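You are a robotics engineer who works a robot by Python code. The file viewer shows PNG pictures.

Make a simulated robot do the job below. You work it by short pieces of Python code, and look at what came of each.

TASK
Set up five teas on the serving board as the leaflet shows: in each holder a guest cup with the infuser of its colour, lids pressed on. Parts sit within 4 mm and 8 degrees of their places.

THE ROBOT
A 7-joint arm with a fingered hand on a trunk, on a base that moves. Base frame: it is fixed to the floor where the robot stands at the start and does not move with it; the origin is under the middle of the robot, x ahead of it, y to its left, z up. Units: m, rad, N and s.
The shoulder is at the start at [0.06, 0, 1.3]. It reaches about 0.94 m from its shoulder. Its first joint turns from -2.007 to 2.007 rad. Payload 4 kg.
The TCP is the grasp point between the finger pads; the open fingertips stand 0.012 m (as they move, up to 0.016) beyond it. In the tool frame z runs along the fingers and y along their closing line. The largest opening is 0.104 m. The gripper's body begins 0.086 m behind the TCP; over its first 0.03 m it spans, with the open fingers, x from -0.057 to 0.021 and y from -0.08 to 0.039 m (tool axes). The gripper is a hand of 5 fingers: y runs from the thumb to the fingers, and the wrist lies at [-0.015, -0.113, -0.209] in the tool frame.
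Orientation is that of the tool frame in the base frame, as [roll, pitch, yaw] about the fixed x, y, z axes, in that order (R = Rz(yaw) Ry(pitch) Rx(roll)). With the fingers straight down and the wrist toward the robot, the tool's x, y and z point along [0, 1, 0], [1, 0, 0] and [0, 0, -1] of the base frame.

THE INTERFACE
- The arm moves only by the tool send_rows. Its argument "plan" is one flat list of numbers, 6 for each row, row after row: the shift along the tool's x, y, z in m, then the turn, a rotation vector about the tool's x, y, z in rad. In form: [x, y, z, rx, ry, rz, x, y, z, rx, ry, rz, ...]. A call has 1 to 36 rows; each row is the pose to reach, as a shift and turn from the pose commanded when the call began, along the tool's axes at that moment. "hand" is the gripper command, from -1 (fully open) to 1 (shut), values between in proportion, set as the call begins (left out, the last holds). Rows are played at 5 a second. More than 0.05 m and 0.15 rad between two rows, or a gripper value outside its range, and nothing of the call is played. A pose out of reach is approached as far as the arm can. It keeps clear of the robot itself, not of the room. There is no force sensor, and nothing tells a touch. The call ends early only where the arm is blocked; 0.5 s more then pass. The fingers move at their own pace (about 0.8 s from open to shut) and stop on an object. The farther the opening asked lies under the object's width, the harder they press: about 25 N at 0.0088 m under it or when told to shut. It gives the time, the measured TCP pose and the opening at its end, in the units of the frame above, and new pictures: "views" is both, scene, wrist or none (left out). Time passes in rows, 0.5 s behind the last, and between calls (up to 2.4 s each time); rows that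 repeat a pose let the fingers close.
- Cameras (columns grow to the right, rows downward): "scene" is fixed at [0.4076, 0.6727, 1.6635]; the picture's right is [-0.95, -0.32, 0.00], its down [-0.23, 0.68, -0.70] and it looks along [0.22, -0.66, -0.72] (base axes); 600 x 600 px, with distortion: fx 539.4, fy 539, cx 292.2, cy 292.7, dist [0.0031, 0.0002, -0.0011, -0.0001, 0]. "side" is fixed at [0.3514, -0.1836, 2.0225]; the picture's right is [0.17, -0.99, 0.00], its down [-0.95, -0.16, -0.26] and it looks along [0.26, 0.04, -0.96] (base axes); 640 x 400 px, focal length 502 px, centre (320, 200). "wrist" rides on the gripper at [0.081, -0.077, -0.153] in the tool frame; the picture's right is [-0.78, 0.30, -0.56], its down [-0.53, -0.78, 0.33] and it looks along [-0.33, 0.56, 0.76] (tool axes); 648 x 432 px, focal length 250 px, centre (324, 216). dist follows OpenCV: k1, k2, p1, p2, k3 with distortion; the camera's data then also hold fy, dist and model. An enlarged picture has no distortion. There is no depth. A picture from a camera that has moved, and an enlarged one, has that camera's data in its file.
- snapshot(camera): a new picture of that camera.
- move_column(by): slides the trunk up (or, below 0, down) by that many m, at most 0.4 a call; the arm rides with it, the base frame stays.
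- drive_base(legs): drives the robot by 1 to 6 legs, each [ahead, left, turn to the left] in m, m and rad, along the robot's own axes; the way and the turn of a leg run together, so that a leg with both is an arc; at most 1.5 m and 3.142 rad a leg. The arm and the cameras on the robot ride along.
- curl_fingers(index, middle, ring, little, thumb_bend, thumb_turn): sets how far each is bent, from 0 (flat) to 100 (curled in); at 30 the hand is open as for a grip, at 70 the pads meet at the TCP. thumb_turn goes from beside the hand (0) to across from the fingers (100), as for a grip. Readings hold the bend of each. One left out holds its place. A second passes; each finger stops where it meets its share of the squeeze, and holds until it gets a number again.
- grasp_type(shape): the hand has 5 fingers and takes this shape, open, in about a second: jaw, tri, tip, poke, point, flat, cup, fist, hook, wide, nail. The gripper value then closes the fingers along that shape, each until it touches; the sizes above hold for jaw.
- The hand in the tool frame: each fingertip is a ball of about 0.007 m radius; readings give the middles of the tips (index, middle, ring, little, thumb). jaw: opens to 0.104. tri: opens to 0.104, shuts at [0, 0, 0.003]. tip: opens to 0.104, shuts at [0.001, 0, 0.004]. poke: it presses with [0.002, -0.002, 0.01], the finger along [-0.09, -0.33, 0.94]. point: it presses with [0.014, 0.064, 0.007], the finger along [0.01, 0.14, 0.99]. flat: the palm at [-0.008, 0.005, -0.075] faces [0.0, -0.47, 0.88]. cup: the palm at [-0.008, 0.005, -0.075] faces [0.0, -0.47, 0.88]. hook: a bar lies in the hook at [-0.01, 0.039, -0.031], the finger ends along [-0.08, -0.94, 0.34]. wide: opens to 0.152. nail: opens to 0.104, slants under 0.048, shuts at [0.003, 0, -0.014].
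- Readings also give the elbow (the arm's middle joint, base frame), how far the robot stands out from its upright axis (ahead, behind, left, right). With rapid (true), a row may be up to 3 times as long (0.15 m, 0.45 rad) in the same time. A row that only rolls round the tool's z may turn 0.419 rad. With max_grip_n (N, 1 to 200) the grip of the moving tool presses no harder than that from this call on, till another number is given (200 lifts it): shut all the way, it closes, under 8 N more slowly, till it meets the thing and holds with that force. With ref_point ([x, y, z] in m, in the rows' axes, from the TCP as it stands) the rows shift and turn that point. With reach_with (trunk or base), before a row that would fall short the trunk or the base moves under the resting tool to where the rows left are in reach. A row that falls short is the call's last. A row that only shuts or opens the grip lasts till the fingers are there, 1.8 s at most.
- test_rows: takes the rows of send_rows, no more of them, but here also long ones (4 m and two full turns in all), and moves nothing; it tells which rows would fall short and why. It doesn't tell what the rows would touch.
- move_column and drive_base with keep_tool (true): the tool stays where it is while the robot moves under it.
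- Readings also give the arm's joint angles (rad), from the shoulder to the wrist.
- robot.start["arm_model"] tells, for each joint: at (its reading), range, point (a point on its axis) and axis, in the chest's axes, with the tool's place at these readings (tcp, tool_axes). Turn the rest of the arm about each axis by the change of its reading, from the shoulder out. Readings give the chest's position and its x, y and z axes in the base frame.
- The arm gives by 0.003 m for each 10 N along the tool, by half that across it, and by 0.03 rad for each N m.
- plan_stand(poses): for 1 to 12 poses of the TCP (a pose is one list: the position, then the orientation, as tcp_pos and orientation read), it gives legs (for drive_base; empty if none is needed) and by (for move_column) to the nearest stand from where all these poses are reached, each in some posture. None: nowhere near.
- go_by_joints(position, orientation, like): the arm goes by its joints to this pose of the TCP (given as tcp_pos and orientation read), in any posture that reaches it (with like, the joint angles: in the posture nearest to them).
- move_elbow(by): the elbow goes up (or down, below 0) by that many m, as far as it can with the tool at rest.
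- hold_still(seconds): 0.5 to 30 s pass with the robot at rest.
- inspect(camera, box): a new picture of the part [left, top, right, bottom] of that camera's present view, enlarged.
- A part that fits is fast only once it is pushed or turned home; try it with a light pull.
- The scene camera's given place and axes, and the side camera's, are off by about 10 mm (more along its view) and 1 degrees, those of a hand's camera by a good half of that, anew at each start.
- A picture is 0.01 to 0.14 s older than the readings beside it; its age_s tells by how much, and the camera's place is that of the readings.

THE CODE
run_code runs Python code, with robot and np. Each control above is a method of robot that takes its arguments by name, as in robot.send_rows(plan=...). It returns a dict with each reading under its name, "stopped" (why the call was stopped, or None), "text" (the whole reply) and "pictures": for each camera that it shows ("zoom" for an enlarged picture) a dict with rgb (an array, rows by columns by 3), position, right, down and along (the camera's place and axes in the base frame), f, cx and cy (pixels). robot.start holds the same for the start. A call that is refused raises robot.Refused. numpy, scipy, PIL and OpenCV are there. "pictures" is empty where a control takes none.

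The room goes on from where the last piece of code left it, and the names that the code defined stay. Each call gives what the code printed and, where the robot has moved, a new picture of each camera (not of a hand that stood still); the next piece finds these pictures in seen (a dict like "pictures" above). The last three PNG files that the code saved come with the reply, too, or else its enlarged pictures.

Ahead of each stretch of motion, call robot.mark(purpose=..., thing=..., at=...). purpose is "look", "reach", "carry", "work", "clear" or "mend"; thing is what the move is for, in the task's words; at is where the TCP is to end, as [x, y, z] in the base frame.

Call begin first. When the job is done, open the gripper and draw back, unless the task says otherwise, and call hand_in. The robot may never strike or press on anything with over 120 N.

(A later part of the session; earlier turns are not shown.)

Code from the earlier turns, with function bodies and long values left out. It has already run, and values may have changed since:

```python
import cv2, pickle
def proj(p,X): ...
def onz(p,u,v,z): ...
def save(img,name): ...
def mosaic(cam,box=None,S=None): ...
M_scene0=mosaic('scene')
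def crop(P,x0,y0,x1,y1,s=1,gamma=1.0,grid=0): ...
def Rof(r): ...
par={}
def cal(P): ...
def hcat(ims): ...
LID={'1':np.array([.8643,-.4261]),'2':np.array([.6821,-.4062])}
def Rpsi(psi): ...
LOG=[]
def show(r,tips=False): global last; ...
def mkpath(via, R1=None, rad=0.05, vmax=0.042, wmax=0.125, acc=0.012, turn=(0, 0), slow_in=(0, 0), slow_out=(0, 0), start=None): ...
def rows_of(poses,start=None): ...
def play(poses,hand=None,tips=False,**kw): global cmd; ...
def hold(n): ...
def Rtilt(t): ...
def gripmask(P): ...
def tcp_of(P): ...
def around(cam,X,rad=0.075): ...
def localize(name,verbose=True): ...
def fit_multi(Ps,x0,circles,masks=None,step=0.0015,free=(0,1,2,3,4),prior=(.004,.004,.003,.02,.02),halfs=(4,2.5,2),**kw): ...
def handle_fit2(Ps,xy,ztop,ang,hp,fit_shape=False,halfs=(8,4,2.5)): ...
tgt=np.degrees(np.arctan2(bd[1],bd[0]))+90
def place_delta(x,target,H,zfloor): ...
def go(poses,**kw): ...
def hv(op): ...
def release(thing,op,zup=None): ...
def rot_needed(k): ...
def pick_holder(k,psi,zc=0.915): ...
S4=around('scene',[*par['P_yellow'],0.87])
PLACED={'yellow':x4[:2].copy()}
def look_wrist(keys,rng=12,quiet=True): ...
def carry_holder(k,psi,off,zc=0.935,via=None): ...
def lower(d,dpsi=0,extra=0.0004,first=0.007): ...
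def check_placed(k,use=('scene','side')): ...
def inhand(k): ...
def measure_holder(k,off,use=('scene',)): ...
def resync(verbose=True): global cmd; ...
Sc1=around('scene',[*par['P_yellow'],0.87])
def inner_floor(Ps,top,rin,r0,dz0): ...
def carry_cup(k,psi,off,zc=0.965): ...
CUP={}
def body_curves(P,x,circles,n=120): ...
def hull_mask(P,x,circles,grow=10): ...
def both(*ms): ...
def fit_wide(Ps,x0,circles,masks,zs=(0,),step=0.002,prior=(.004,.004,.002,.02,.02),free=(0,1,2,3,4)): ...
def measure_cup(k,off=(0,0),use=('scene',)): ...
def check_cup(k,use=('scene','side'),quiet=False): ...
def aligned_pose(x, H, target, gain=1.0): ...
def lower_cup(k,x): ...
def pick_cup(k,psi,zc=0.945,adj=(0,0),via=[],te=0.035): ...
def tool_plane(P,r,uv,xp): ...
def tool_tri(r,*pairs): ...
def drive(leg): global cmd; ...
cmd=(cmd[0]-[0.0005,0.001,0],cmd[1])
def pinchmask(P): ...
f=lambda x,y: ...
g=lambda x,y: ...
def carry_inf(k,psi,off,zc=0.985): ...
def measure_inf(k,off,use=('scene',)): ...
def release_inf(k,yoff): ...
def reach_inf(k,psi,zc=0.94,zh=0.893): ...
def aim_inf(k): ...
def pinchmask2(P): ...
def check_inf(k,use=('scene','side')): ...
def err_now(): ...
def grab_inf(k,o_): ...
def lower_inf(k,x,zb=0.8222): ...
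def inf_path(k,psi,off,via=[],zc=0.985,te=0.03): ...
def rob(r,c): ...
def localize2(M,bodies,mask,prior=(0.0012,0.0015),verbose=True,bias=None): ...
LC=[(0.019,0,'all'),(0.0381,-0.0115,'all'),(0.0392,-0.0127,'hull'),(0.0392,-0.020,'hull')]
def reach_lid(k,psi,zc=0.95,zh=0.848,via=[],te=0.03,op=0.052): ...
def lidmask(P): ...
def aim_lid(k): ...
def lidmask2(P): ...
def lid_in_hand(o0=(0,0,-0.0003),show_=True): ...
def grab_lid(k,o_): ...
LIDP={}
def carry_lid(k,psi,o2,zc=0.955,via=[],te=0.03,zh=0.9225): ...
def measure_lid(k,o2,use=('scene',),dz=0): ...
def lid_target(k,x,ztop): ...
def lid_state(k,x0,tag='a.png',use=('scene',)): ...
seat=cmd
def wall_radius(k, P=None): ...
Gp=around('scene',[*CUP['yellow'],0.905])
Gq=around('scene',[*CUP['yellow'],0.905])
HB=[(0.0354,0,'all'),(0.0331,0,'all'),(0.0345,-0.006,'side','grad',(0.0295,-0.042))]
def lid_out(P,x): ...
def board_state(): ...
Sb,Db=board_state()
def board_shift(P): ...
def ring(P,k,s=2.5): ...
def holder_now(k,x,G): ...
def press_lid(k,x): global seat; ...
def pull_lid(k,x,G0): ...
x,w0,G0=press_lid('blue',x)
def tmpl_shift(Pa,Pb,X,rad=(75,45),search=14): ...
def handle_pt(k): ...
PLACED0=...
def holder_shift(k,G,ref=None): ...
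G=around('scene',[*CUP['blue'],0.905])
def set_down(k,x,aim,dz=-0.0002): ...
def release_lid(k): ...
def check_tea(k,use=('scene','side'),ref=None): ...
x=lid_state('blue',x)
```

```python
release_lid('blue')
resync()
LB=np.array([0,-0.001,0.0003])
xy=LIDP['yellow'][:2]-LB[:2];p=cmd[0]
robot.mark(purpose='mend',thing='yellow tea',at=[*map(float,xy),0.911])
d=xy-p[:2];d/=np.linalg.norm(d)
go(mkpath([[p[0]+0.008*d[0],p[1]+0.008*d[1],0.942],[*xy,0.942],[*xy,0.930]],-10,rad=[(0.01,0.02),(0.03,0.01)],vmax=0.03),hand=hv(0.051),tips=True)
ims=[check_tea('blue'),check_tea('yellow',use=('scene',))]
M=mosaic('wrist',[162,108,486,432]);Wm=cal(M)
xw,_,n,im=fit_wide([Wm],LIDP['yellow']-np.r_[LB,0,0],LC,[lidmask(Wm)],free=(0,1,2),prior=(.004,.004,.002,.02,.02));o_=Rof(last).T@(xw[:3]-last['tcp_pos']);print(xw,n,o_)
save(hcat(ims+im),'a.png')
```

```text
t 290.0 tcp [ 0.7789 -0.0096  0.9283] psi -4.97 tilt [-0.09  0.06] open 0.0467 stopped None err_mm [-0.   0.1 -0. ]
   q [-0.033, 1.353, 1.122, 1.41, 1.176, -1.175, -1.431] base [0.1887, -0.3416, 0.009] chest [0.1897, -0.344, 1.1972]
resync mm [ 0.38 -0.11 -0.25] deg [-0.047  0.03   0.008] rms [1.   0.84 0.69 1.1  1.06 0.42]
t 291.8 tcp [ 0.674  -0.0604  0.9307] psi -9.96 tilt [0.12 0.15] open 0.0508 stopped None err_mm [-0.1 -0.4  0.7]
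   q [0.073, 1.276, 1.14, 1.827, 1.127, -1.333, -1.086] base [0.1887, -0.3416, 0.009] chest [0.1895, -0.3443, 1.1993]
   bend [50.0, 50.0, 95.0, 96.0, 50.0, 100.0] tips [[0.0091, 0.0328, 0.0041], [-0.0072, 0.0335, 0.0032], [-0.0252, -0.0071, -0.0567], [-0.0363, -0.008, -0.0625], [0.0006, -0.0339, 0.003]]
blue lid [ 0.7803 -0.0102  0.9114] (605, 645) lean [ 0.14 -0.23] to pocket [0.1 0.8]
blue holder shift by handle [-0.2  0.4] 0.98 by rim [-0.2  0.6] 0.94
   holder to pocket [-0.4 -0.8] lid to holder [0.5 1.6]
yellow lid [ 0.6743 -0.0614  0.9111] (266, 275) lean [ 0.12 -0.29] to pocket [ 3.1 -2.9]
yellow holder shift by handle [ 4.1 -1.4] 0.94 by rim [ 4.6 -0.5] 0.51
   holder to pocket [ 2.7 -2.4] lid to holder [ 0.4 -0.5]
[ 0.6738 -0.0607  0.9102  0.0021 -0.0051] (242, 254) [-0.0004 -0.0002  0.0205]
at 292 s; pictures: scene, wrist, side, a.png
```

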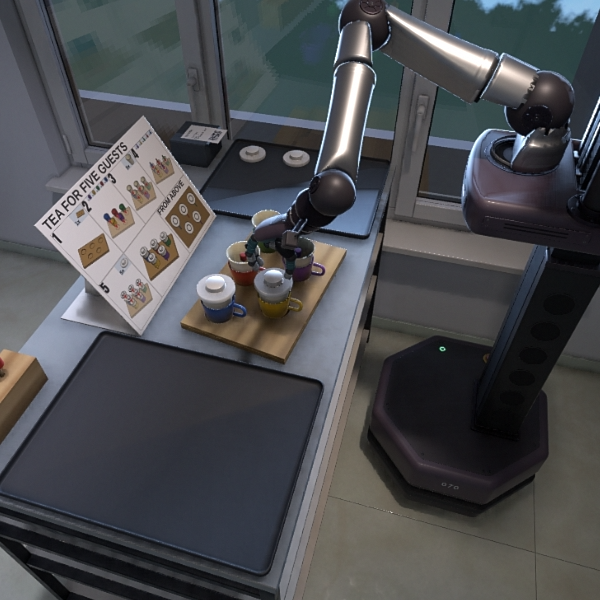

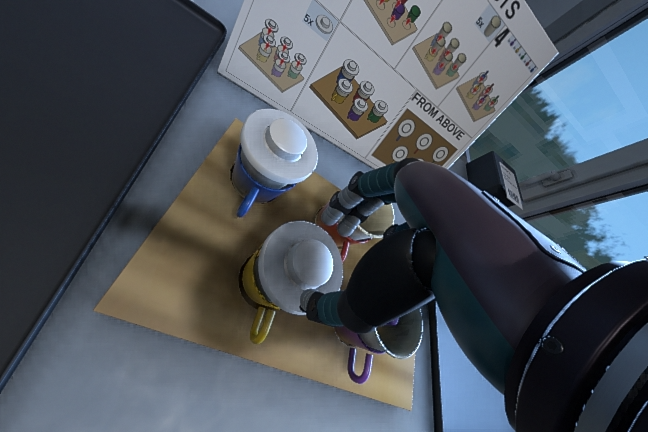

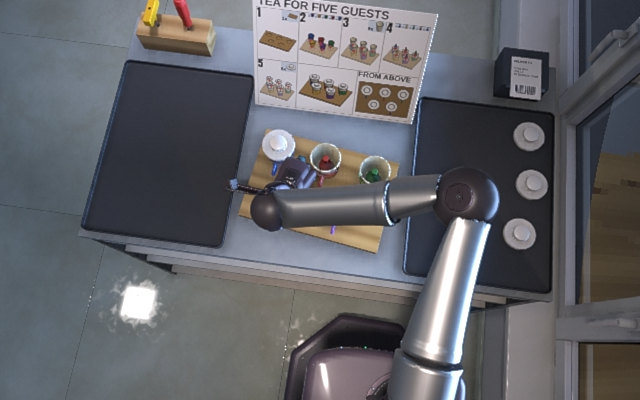

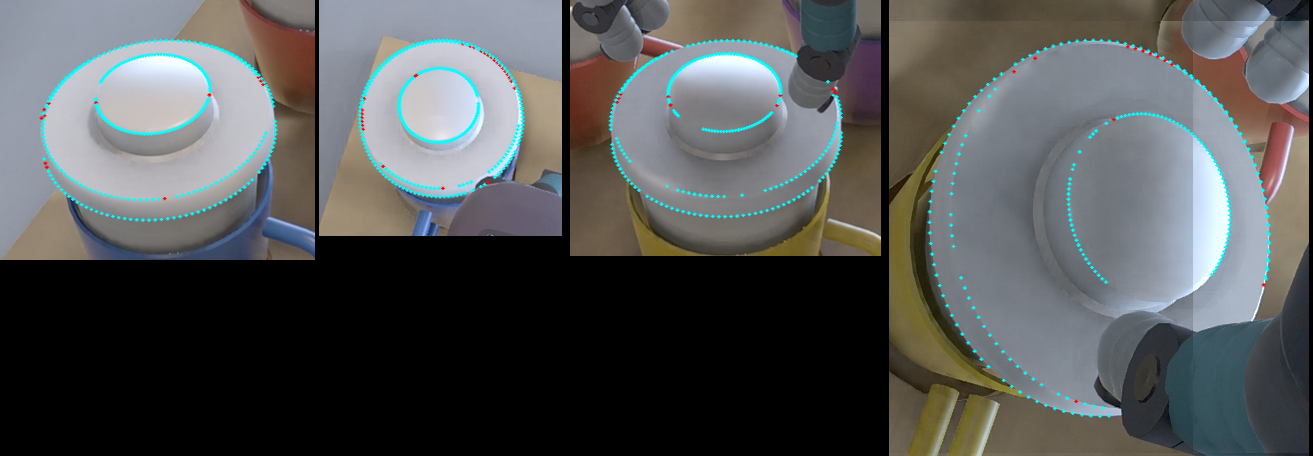

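```python
R=cmd[1];p1=cmd[0]+R@(o_-np.array([0.0,0.0003,0.0003]))+0.4*err_now()+[0,0,0.0004]
play(mkpath([[p1[0],p1[1],p1[2]+0.009],p1],rad=0.004,vmax=0.009,acc=0.006))
play(hold(1),hand=hv(0.029),max_grip_n=8,tips=True);LOG[-1][0]['contact']=True
o2=np.array([0,0.0005,0.0003]);CUP['yellow']=par['P_yellow'].copy()
x=lid_state('yellow',x)
G=around('scene',[*CUP['yellow'],0.895]);d,d2=holder_shift('yellow',G,Sc1);print('holder to pocket',(PLACED0['yellow']+d-par['P_yellow'])*1000)
```

```text
t 292.9 tcp [ 0.6738 -0.0603  0.9106] psi -9.84 tilt [0.1  0.04] open 0.0512 stopped None err_mm [0.2 0.2 0.1]
   q [0.058, 1.309, 1.103, 1.817, 1.091, -1.318, -1.056] base [0.1887, -0.3416, 0.009] chest [0.1894, -0.3444, 1.1993]
t 293.9 tcp [ 0.6737 -0.0603  0.9106] psi -9.96 tilt [-0.    0.18] open 0.0346 stopped None err_mm [0.1 0.2 0.1]
   q [0.058, 1.309, 1.103, 1.817, 1.091, -1.316, -1.058] base [0.1886, -0.3416, 0.009] chest [0.1892, -0.3444, 1.1993]
   bend [56.0, 57.0, 99.0, 100.0, 57.0, 100.0] tips [[0.008, 0.0252, 0.0042], [-0.0101, 0.0238, 0.0031], [-0.0245, -0.0068, -0.0606], [-0.0358, -0.0076, -0.0664], [-0.0002, -0.024, 0.0025]]
wrist raw [ 0.6759 -0.0604  0.9113  0.0108  0.0046] (176, 183) in tool [ 0.0003  0.0021 -0.0007]
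localize2 shift_mm [-0.6 -0.5 -0.1] turn [ 0.0005 -0.0014  0.0021] inl 373 397
lid [ 0.6752 -0.0605  0.9115] (407, 428) off mm [ 4.1 -2. ] lean deg [ 0.79 -0.  ]
yellow holder shift by handle [ 4.4 -1.6] 0.95 by rim [ 4.4 -1.1] 0.5
holder to pocket [ 3.0621 -2.6153]
at 294 s; pictures: scene, wrist, side, a.png
```

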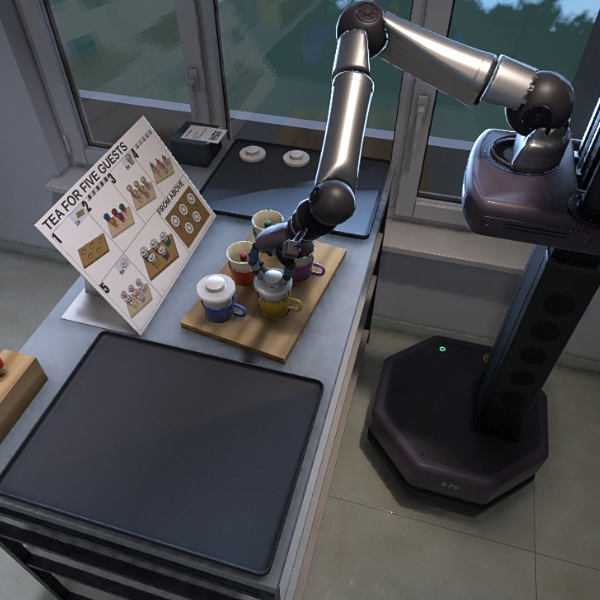

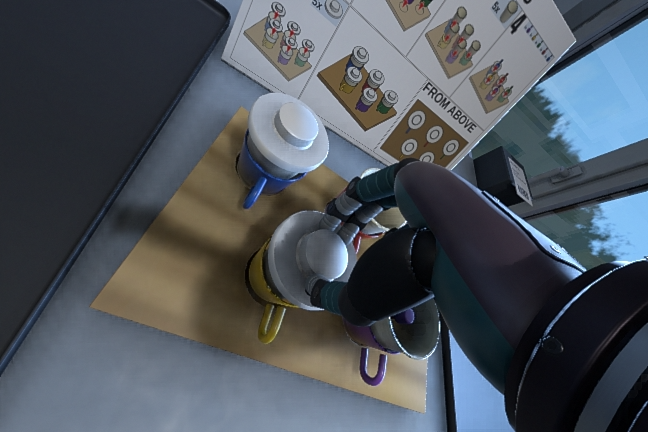

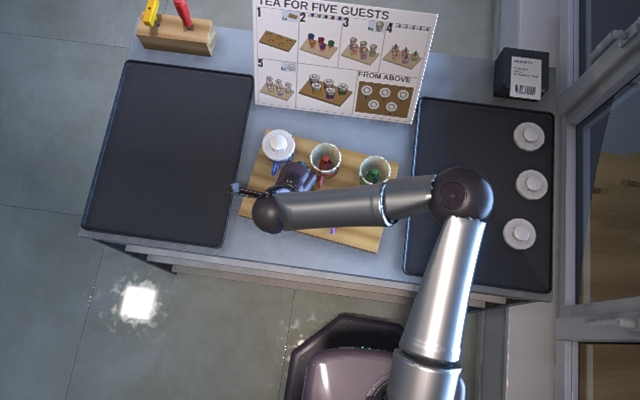

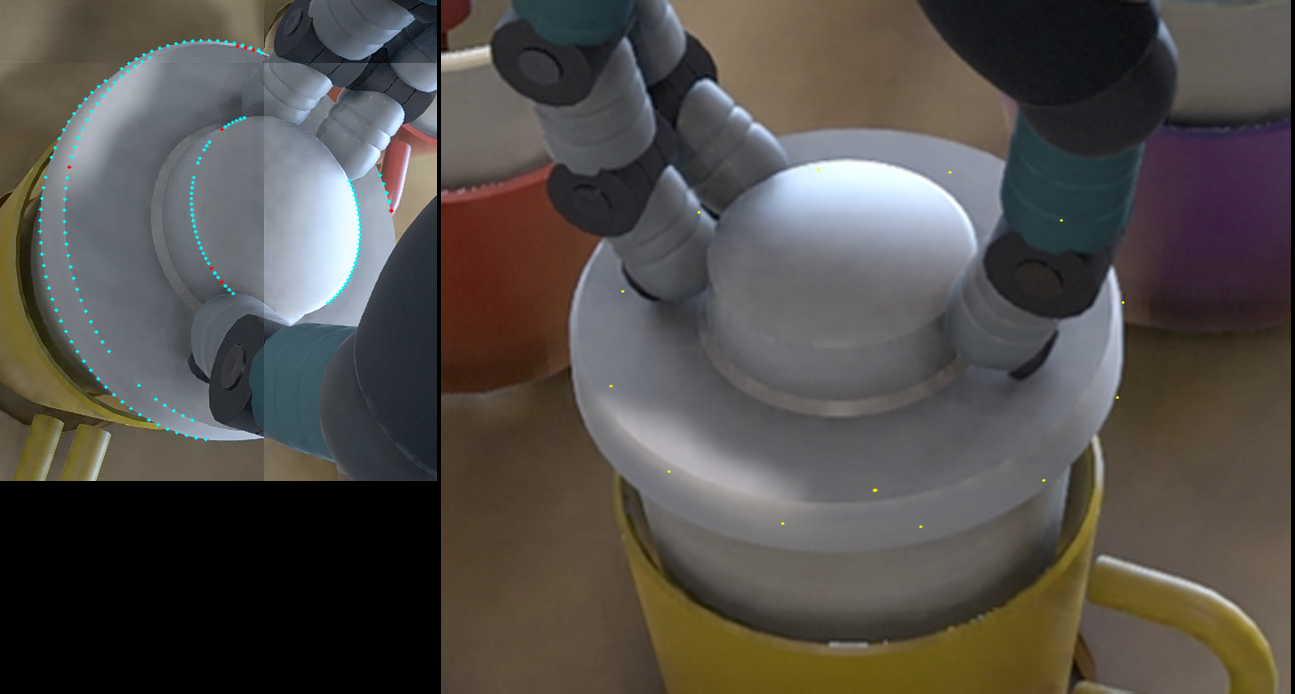

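```python
x=lid_state('yellow',x)
G=around('scene',[*CUP['yellow'],0.895])
print(holder_shift('yellow',G,Sc1))
print(seat)
```

```text
wrist raw [ 0.6759 -0.0604  0.9114  0.0111  0.0047] (174, 180) in tool [ 0.0003  0.0021 -0.0008]
localize2 shift_mm [-0.6 -0.5 -0.1] turn [ 0.0005 -0.0014  0.002 ] inl 372 400
lid [ 0.6752 -0.0605  0.9114] (405, 425) off mm [ 4.1 -2. ] lean deg [ 0.76 -0.  ]
yellow holder shift by handle [ 4.4 -1.6] 0.95 by rim [ 4.4 -1.1] 0.51
(array([ 0.0044, -0.0016]), array([ 0.0044, -0.0011]))
(array([ 0.7775, -0.0098,  0.9115]), array([[ 0.0872,  0.9962,  0.0032],
       [ 0.9962, -0.0872,  0.0011],
       [ 0.0014,  0.0031, -1.    ]]))
at 294 s; pictures: a.png
```

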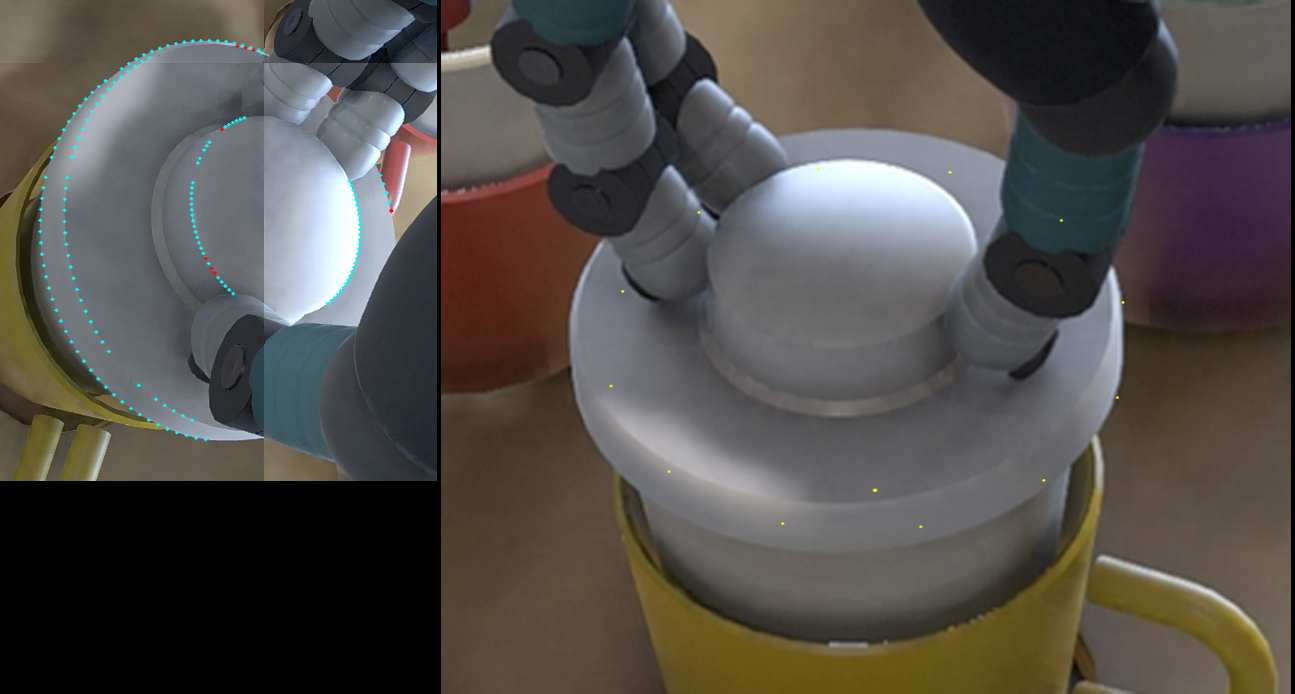

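```python
o2=np.array([0.0003,0.0018,-0.0005])
p,R=cmd
d=np.array([-0.0047,0.0029,0])
robot.mark(purpose='mend',thing='yellow tea, back to the middle of its place',at=[float(v) for v in p+d])
play([(p+d*a+[0,0,z],R) for a,z in ((0.1,0.0005),(0.3,0.0006),(0.55,0.0006),(0.8,0.0006),(1,0.0005))],tips=True);LOG[-1][0]['contact']=True
x=lid_state('yellow',x)
G=around('scene',[*CUP['yellow'],0.895]);d1,d2=holder_shift('yellow',G,Sc1);print('holder to pocket',(PLACED0['yellow']+d1-par['P_yellow'])*1000)
```

```text
t 295.5 tcp [ 0.6686 -0.0582  0.9107] psi -9.96 tilt [0.1  0.04] open 0.0329 stopped None err_mm [-0.3 -0.6 -0.3]
   q [0.047, 1.307, 1.105, 1.824, 1.094, -1.326, -1.044] base [0.1887, -0.3416, 0.009] chest [0.1894, -0.3443, 1.1993]
   bend [56.0, 58.0, 100.0, 100.0, 58.0, 100.0] tips [[0.0083, 0.0244, 0.0034], [-0.0101, 0.0238, 0.0031], [-0.0249, -0.0043, -0.0663], [-0.0368, -0.0042, -0.0695], [0.0002, -0.0228, 0.0026]]
wrist raw [ 0.6712 -0.0573  0.9108  0.0023  0.0032] (176, 180) in tool [ 0.0013  0.0024 -0.0001]
localize2 shift_mm [-0.8 -1.1  0.6] turn [-0.0007 -0.0012  0.0022] inl 355 381
lid [ 0.6703 -0.0581  0.9115] (413, 433) off mm [-0.9  0.4] lean deg [ 0.36 -0.04]
yellow holder shift by handle [ 1.5 -0.2] 0.96 by rim [2.2 0.6] 0.51
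holder to pocket [ 0.1066 -1.1591]
at 295 s; pictures: scene, wrist, side, a.png
```

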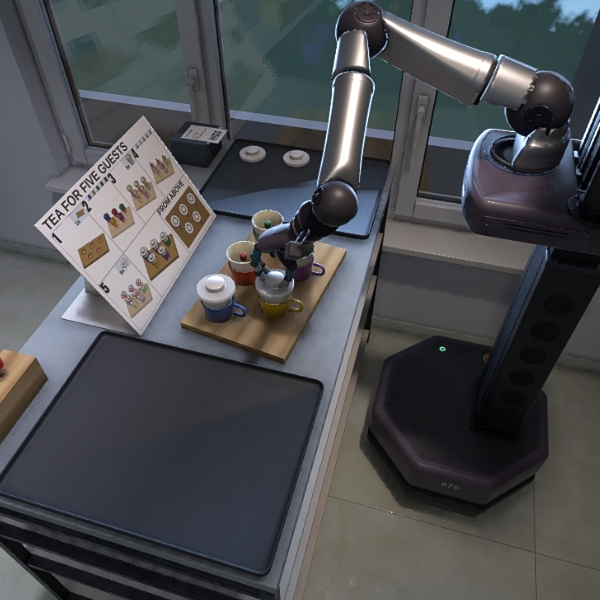

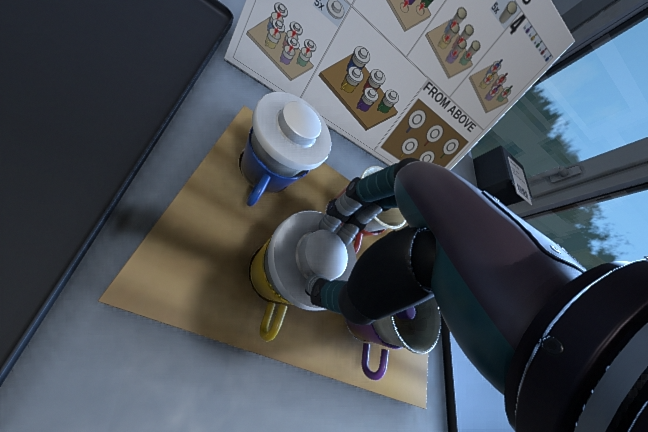

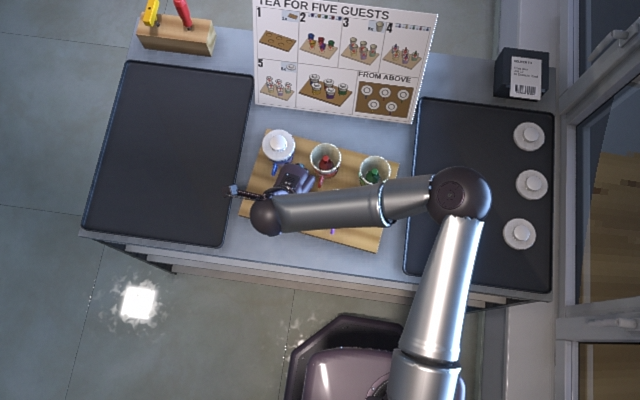

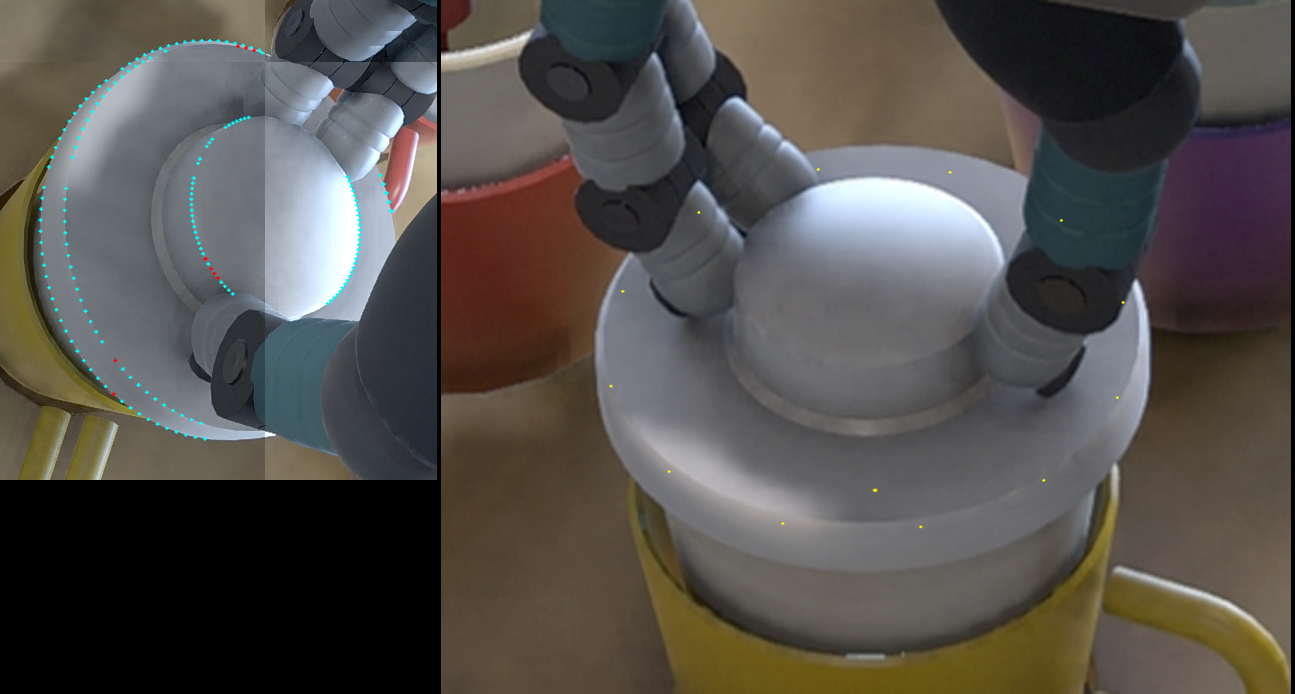

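```python
release_lid('yellow');resync()
LIDP['yellow']=x.copy()
im=check_tea('yellow');save(im,'a.png')
```

```text
t 297.4 tcp [ 0.6671 -0.0583  0.9275] psi -9.96 tilt [0.1  0.04] open 0.047 stopped None err_mm [-1.8 -0.7 -0.5]
   q [0.065, 1.278, 1.141, 1.836, 1.126, -1.344, -1.07] base [0.1887, -0.3416, 0.009] chest [0.189, -0.3447, 1.199]
resync mm [-0.13 -0.09  0.05] deg [ 0.018 -0.029  0.015] rms [1.01 0.8  0.69 1.06 1.05 0.53]
yellow lid [ 0.6687 -0.0538  0.916 ] (355, 416) lean [ 0.28 -0.77] to pocket [-2.5  4.7]
yellow holder shift by handle [ 1.3 -0. ] 0.95 by rim [1.6 0.9] 0.49
   holder to pocket [-0. -1.] lid to holder [-2.4  5.8]
at 297 s; pictures: scene, wrist, side, a.png
```

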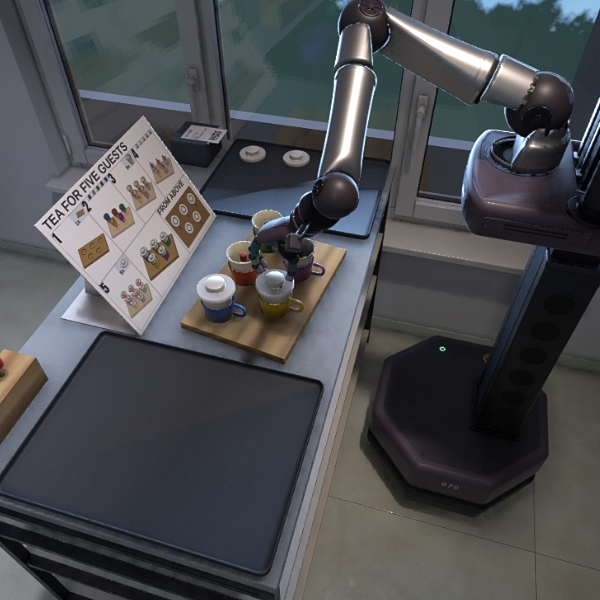

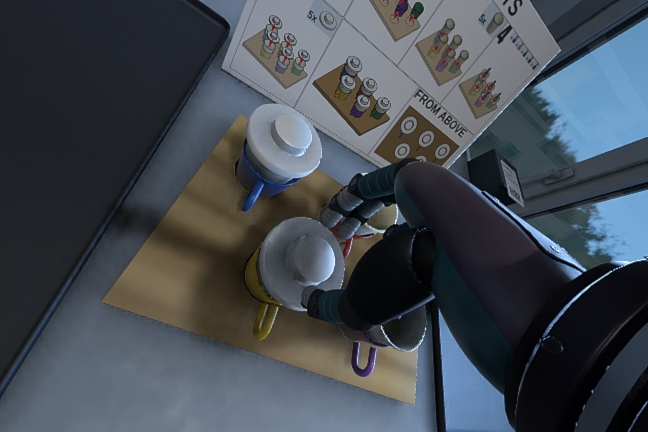

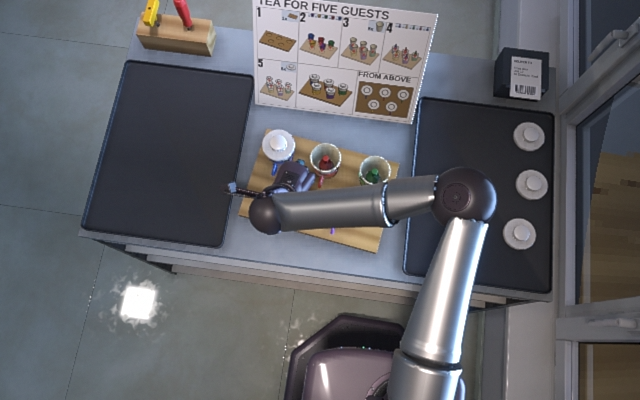

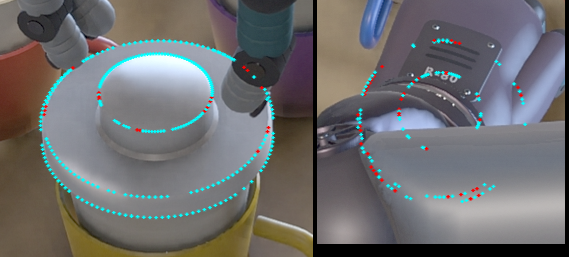

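```python
G=around('scene',[*CUP['yellow'],0.895])
xx,cs,n,im=fit_wide([G],np.r_[0.6703,-0.0581,0.9114,0,0],LC,[None],free=(0,1),step=0.0007,prior=(.004,.004,.002,.03,.03));print(xx,n,(xx[:2]-par['P_yellow'])*1000)
o2=np.array([0.0,0.003,0.016]);LIDP.pop('yellow')
x=lid_state('yellow',xx);LIDP['yellow']=x.copy();print(LIDP)
for psi in (-35,-40,-45):
    xy=LID['3']-LB[:2];p=cmd[0]
    pp=mkpath([[p[0],p[1],0.95],[*xy,0.93],[*xy,0.848]],psi,rad=[(0.02,0.04),(0.06,0.05)],turn=(0.02,0.03))
    print(psi,len(pp),robot.test_rows(plan=rows_of(pp))['text'][:300])
```

```text
[ 0.6703 -0.0581  0.9114  0.      0.    ] (264, 283) [-0.8702  0.4573]
wrist raw [ 0.6715 -0.0572  0.9112  0.0048 -0.003 ] (224, 234) in tool [0.0018 0.0041 0.0163]
localize2 shift_mm [-1.4 -0.8  0.3] turn [-0.0006 -0.0003  0.0028] inl 366 382
lid [ 0.67   -0.0579  0.9115] (480, 508) off mm [-1.2  0.6] lean deg [ 0.3  -0.24]
{'blue': array([ 0.7803, -0.0102,  0.9114,  0.0024, -0.0041]), 'yellow': array([ 0.67  , -0.0579,  0.9115,  0.0053, -0.0042])}
-35 21 every row is in reach
fingertips at the last pose, as now bent (base frame): [[0.97, -0.65, 0.844], [0.96, -0.665, 0.844], [0.919, -0.656, 0.904], [0.912, -0.664, 0.91], [0.914, -0.622, 0.845]]
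-40 21 every row is in reach
fingertips at the last pose, as now bent (base frame): [[0.969, -0.653, 0.844], [0.957, -0.666, 0.844], [0.918, -0.654, 0.904], [0.91, -0.662, 0.91], [0.916, -0.62, 0.845]]
-45 21 every row is in reach
fingertips at the last pose, as now bent (base frame): [[0.968, -0.655, 0.844], [0.955, -0.668, 0.844], [0.917, -0.652, 0.904], [0.908, -0.659, 0.91], [0.918, -0.618, 0.845]]
at 297 s; pictures: scene, wrist, side, a.png
```

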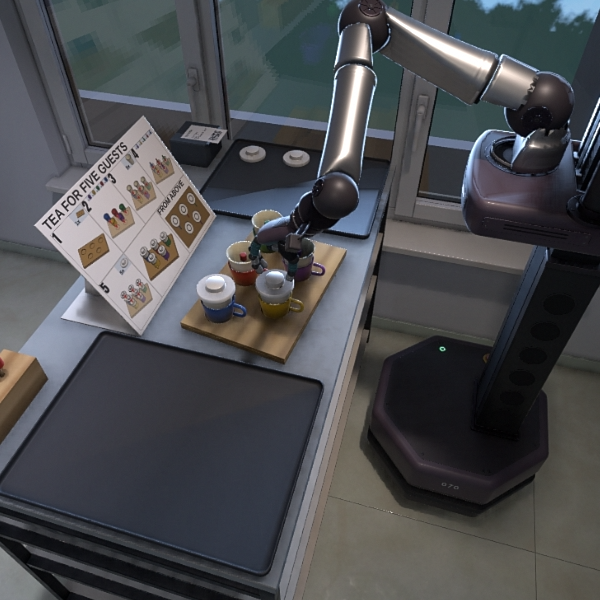

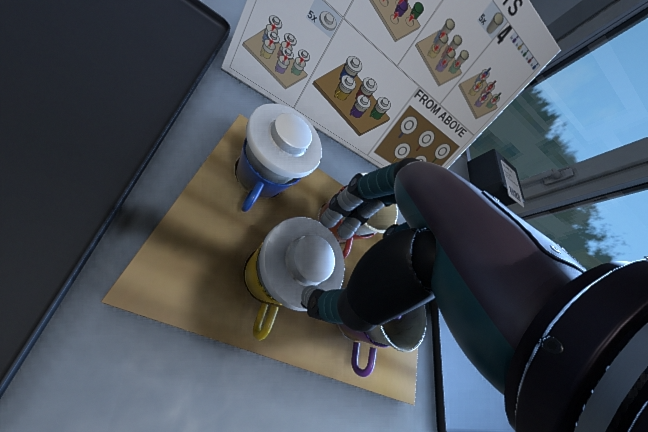

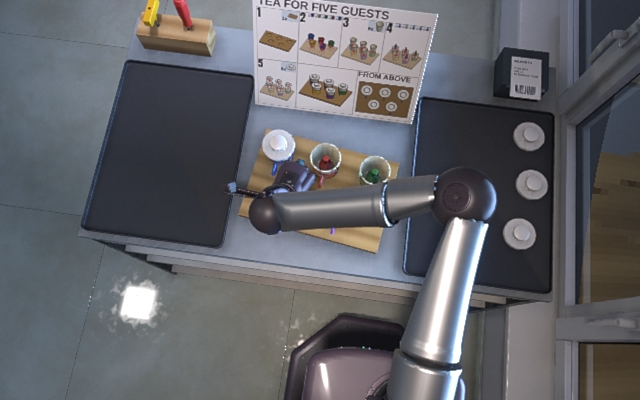

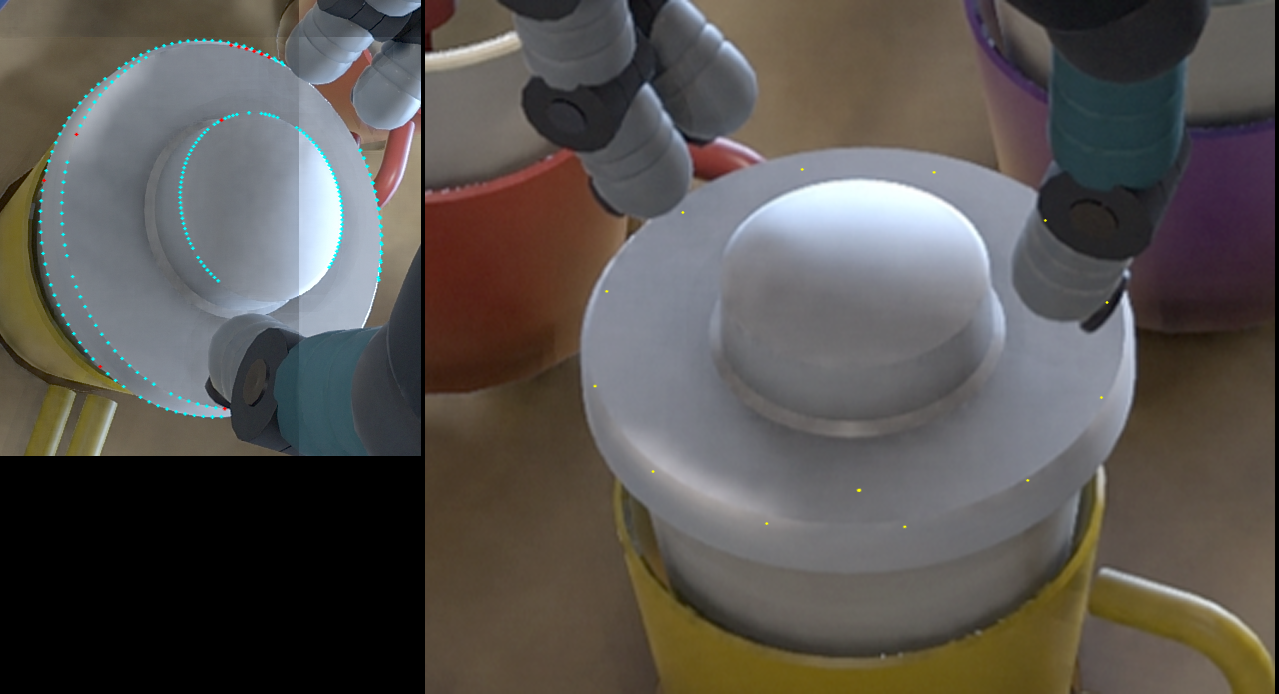

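```python
reach_lid('3',-40,zc=0.95,zh=0.848)
o_,im=aim_lid('3')
im2=check_tea('yellow');save(hcat([im,im2]),'a.png');print(last['elbow'] if 'elbow' in last else last.keys())
```

```text
t 302.6 tcp [ 0.9394 -0.6395  0.8496] psi -39.75 tilt [ 0.31 -0.04] open 0.0523 stopped None err_mm [-0.2  0.3  1.6]
   q [0.698, 1.585, 0.986, 0.747, 1.417, -0.726, -2.114] base [0.1886, -0.3416, 0.009] chest [0.1911, -0.346, 1.1981]
   bend [49.0, 50.0, 95.0, 96.0, 50.0, 100.0] tips [[0.0095, 0.0337, 0.0039], [-0.0091, 0.0341, 0.0033], [-0.0254, -0.007, -0.056], [-0.036, -0.0081, -0.0625], [0.0006, -0.0343, 0.0028]]
knob in tool [-0.0007  0.0019  0.0247] (248, 260) map [ 0.0009 -0.0005 -0.    ]
yellow lid [ 0.6702 -0.058   0.9114] (600, 633) lean [ 0.08 -0.23] to pocket [-0.9  0.5]
yellow holder shift by handle [1.2 0. ] 0.97 by rim [2.3 1.1] 0.48
   holder to pocket [-0.1 -1. ] lid to holder [-0.8  1.4]
[0.5174, -0.5681, 1.1932]
at 303 s; pictures: scene, wrist, side, a.png
```

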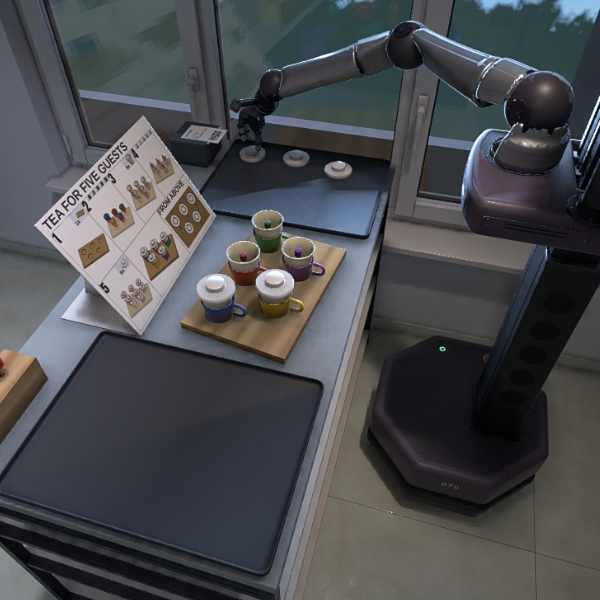

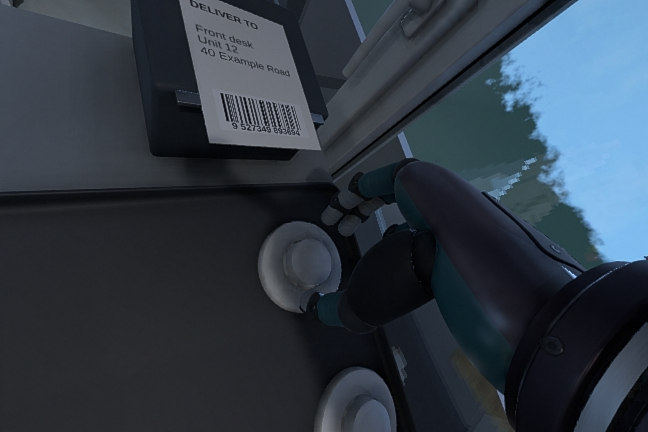

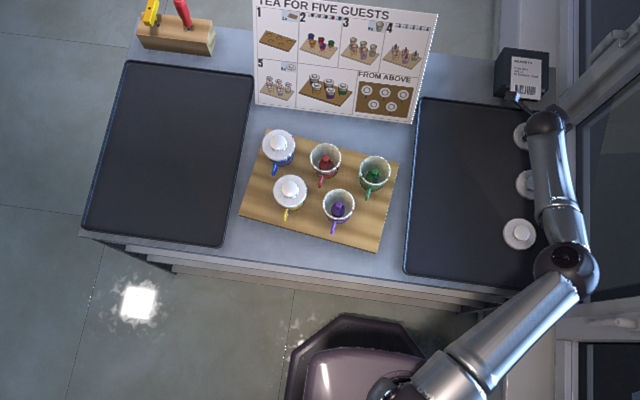

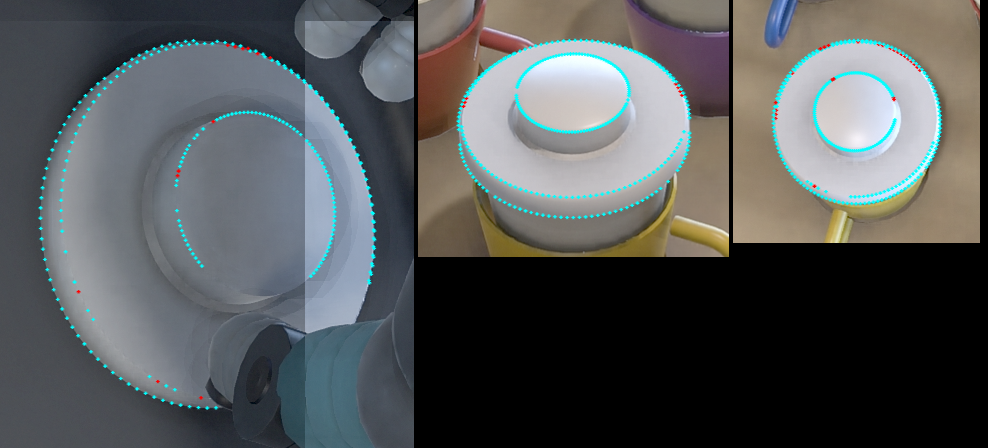

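```python
x,o2,im=grab_lid('3',o_);save(im,'a.png')
def try_carry(k,psi,o2,zc=0.955,via=[],te=0.03,zh=0.9225):
    q=CUP[k]-(Rpsi(psi)@np.r_[o2[:2],0])[:2]-LB[:2];p=cmd[0]
    pp=mkpath([[p[0],p[1],zc]]+via+[[*q,zc],[*q,zh]],psi,rad=[(0.045,0.04)]+[0.1]*len(via)+[(0.05,0.025)],turn=(0.06,te),vmax=0.04,acc=0.011,slow_in=(0.008,0.008),slow_out=(0.008,0.006))
    print(psi,len(pp),robot.test_rows(plan=rows_of(pp))['text'][:200])
for psi in (-5,-10,-15): try_carry('red',psi,o2)
```

```text
t 303.6 tcp [ 0.9395 -0.6422  0.8242] psi -39.75 tilt [0.39 0.05] open 0.0524 stopped None err_mm [-0.8 -0.9  0.6]
   q [0.682, 1.632, 0.974, 0.703, 1.408, -0.695, -2.114] base [0.1887, -0.3416, 0.009] chest [0.191, -0.346, 1.1981]
t 304.4 tcp [ 0.939  -0.6423  0.824 ] psi -39.75 tilt [0.3  0.13] open 0.0387 stopped None err_mm [-1.3 -1.   0.4]
   q [0.682, 1.632, 0.976, 0.7, 1.412, -0.695, -2.119] base [0.1886, -0.3416, 0.009] chest [0.1907, -0.3459, 1.1981]
   bend [55.0, 56.0, 96.0, 97.0, 56.0, 100.0] tips [[0.0083, 0.0263, 0.0039], [-0.0085, 0.026, 0.0025], [-0.025, -0.0068, -0.0582], [-0.0367, -0.0081, -0.064], [0.0006, -0.0247, 0.0014]]
held [ 0.9426 -0.6426  0.8251  0.0045  0.0006] (178, 182) in tool [ 0.002   0.003  -0.0011]
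-5 22 every row is in reach
fingertips at the last pose, as now bent (base frame): [[0.789, -0.123, 0.918], [0.787, -0.14, 0.919], [0.753, -0.153, 0.98], [0.751, -0.165, 0.986], [0.739, -0.126, 0.92]]
-10 22 every row is in reach
fingertips at the last pose, as now bent (base frame): [[0.789, -0.125, 0.918], [0.786, -0.142, 0.919], [0.751, -0.152, 0.98], [0.748, -0.163, 0.986], [0.739, -0.123, 0.92]]
-15 22 every row is in reach
fingertips at the last pose, as now bent (base frame): [[0.789, -0.127, 0.918], [0.785, -0.143, 0.919], [0.749, -0.15, 0.98], [0.745, -0.162, 0.986], [0.739, -0.121, 0.92]]
at 304 s; pictures: scene, wrist, side, a.png
```

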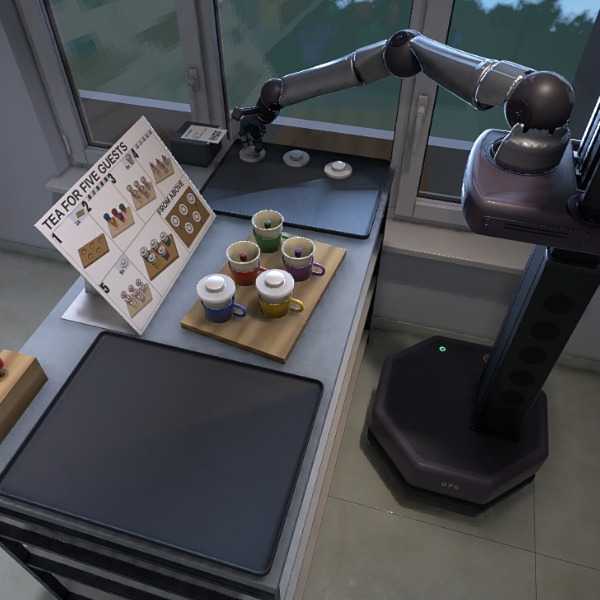

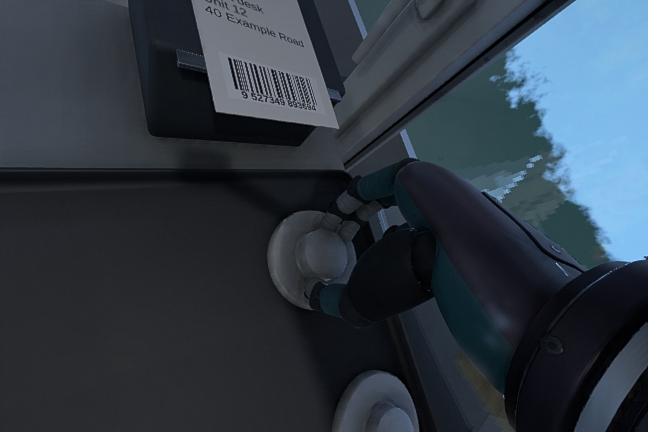

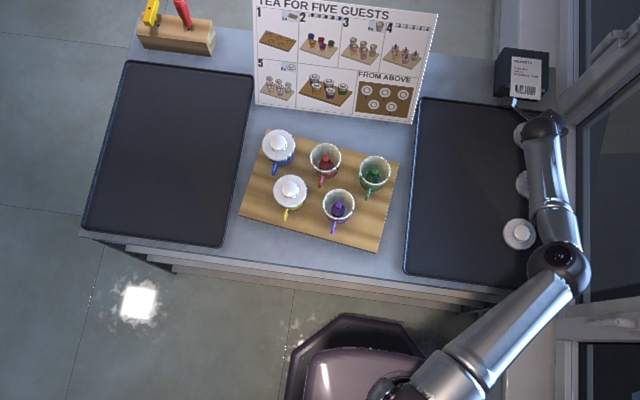

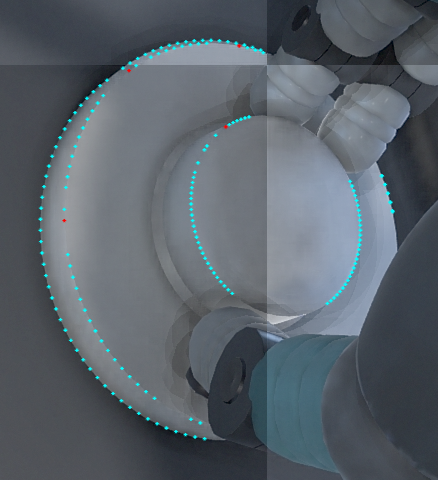

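```python
r=robot.snapshot(camera='wrist');print(r['text'][:900])
x,o2,im=lid_in_hand();save(im,'a.png')
```

```text
taken
held [ 0.9426 -0.6426  0.8251  0.005   0.0007] (179, 185) in tool [ 0.0021  0.0029 -0.0011]
at 304 s; pictures: a.png
```

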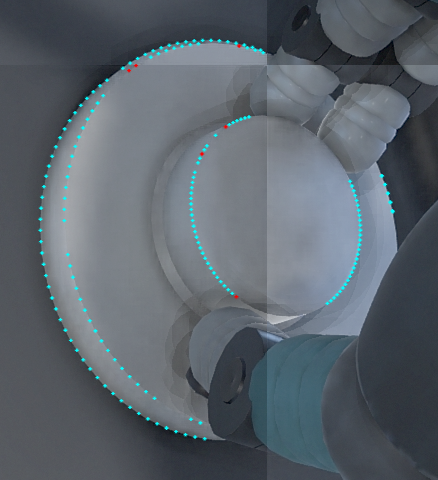

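```python
o2=np.array([0.0008,0.0015,-0.0007])
carry_lid('red',-10,o2)
x,o2=measure_lid('red',o2)
```

```text
t 310.0 tcp [ 0.7623 -0.1266  0.9222] psi -9.73 tilt [ 0.13 -0.14] open 0.0333 stopped None err_mm [-1.9  1.  -0.3]
   q [0.237, 1.278, 1.087, 1.702, 1.108, -1.143, -1.3] base [0.1887, -0.3416, 0.009] chest [0.1889, -0.3449, 1.1989]
   bend [56.0, 58.0, 100.0, 100.0, 57.0, 100.0] tips [[0.0076, 0.025, 0.0039], [-0.0084, 0.0232, 0.0028], [-0.0253, -0.0045, -0.066], [-0.037, -0.005, -0.0695], [0.0003, -0.0224, 0.0039]]
wrist raw [ 0.7649 -0.1253  0.9226  0.0153  0.0143] (184, 190) in tool [ 0.0018  0.0023 -0.0004]
localize2 shift_mm [ 0.4 -0.8  0.3] turn [-0.0025 -0.0016 -0.0003] inl 653 734
wrist [ 0.7647 -0.126   0.9226  0.018   0.0136] (184, 190)
fixed cams [-0.0002  0.    ] (244, 271)
all [ 0.7647 -0.126   0.9226  0.0161  0.0128] (419, 447)
skirt to cup mm [-1.3907  1.852 ] lean deg [0.9227 0.7323]
at 310 s; pictures: scene, wrist, side, a.png
```

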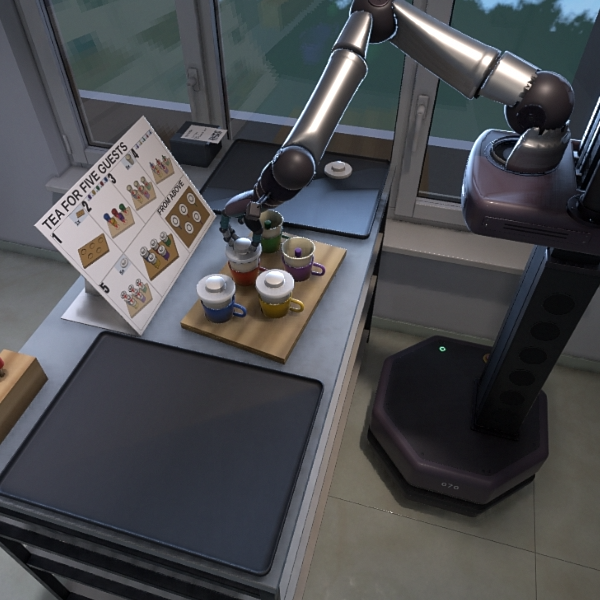

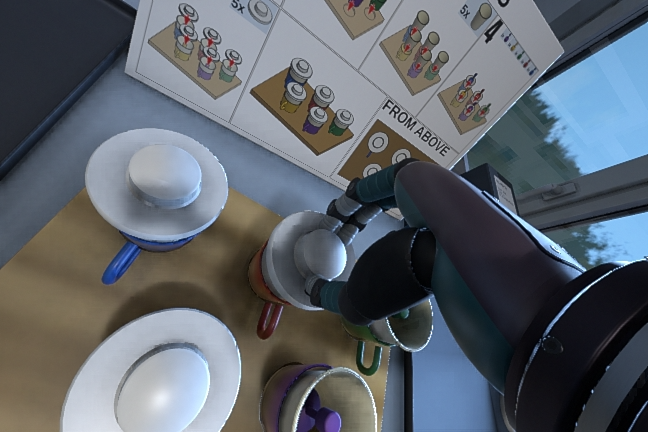

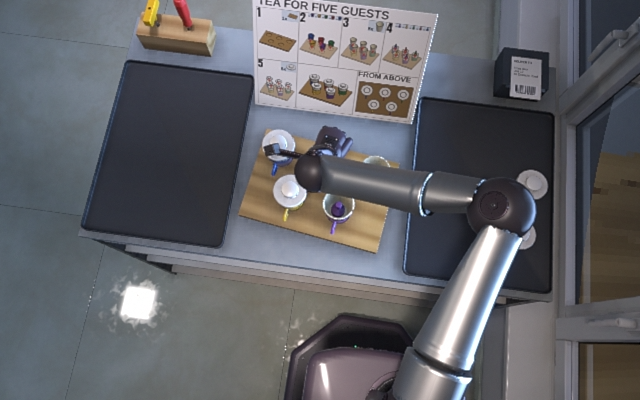

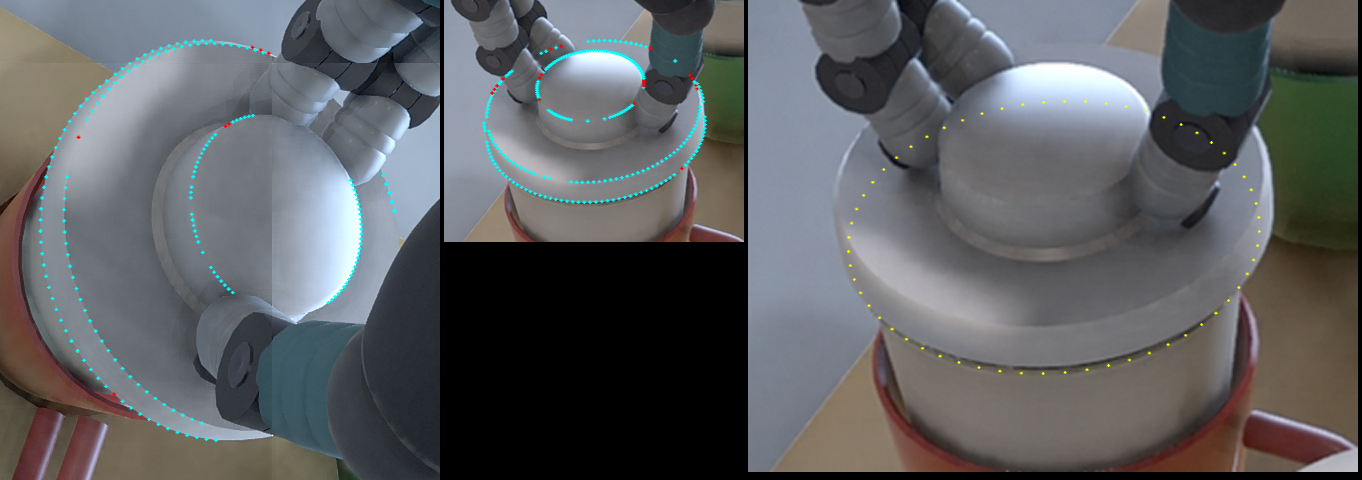

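```python
x,w0,G0=press_lid('red',x)
```

```text
move [  0.4136  -1.6276 -11.0857]
t 312.1 tcp [ 0.7645 -0.1285  0.9088] psi -9.74 tilt [0.89 0.6 ] open 0.0339 stopped None err_mm [-0.1  0.7  5.2]
   q [0.237, 1.302, 1.063, 1.696, 1.063, -1.115, -1.269] base [0.1886, -0.3416, 0.009] chest [0.1865, -0.3458, 1.2]
   bend [57.0, 59.0, 100.0, 100.0, 57.0, 100.0] tips [[0.0075, 0.0242, 0.0048], [-0.0096, 0.0216, 0.0031], [-0.0253, -0.0045, -0.066], [-0.037, -0.005, -0.0695], [0.0002, -0.0222, 0.0024]]
wrist raw [ 0.7672 -0.127   0.9095 -0.0006  0.0092] (185, 189) in tool [ 0.002   0.0024 -0.0006]
localize2 shift_mm [-0.6 -0.8  1.5] turn [-0.0019 -0.002   0.0002] inl 562 680
lid [ 0.7663 -0.1276  0.9105] (429, 452) off mm [0.4 0.4] lean deg [0.07 0.37]
wall radius mm 32.53 side shift 0.56 22 29
holder [ 0.7678 -0.1311] (94, 123) to pocket [ 1.6 -1.1] moved [ 1.4 -1.7]
at 312 s; pictures: scene, wrist, side, a.png
```

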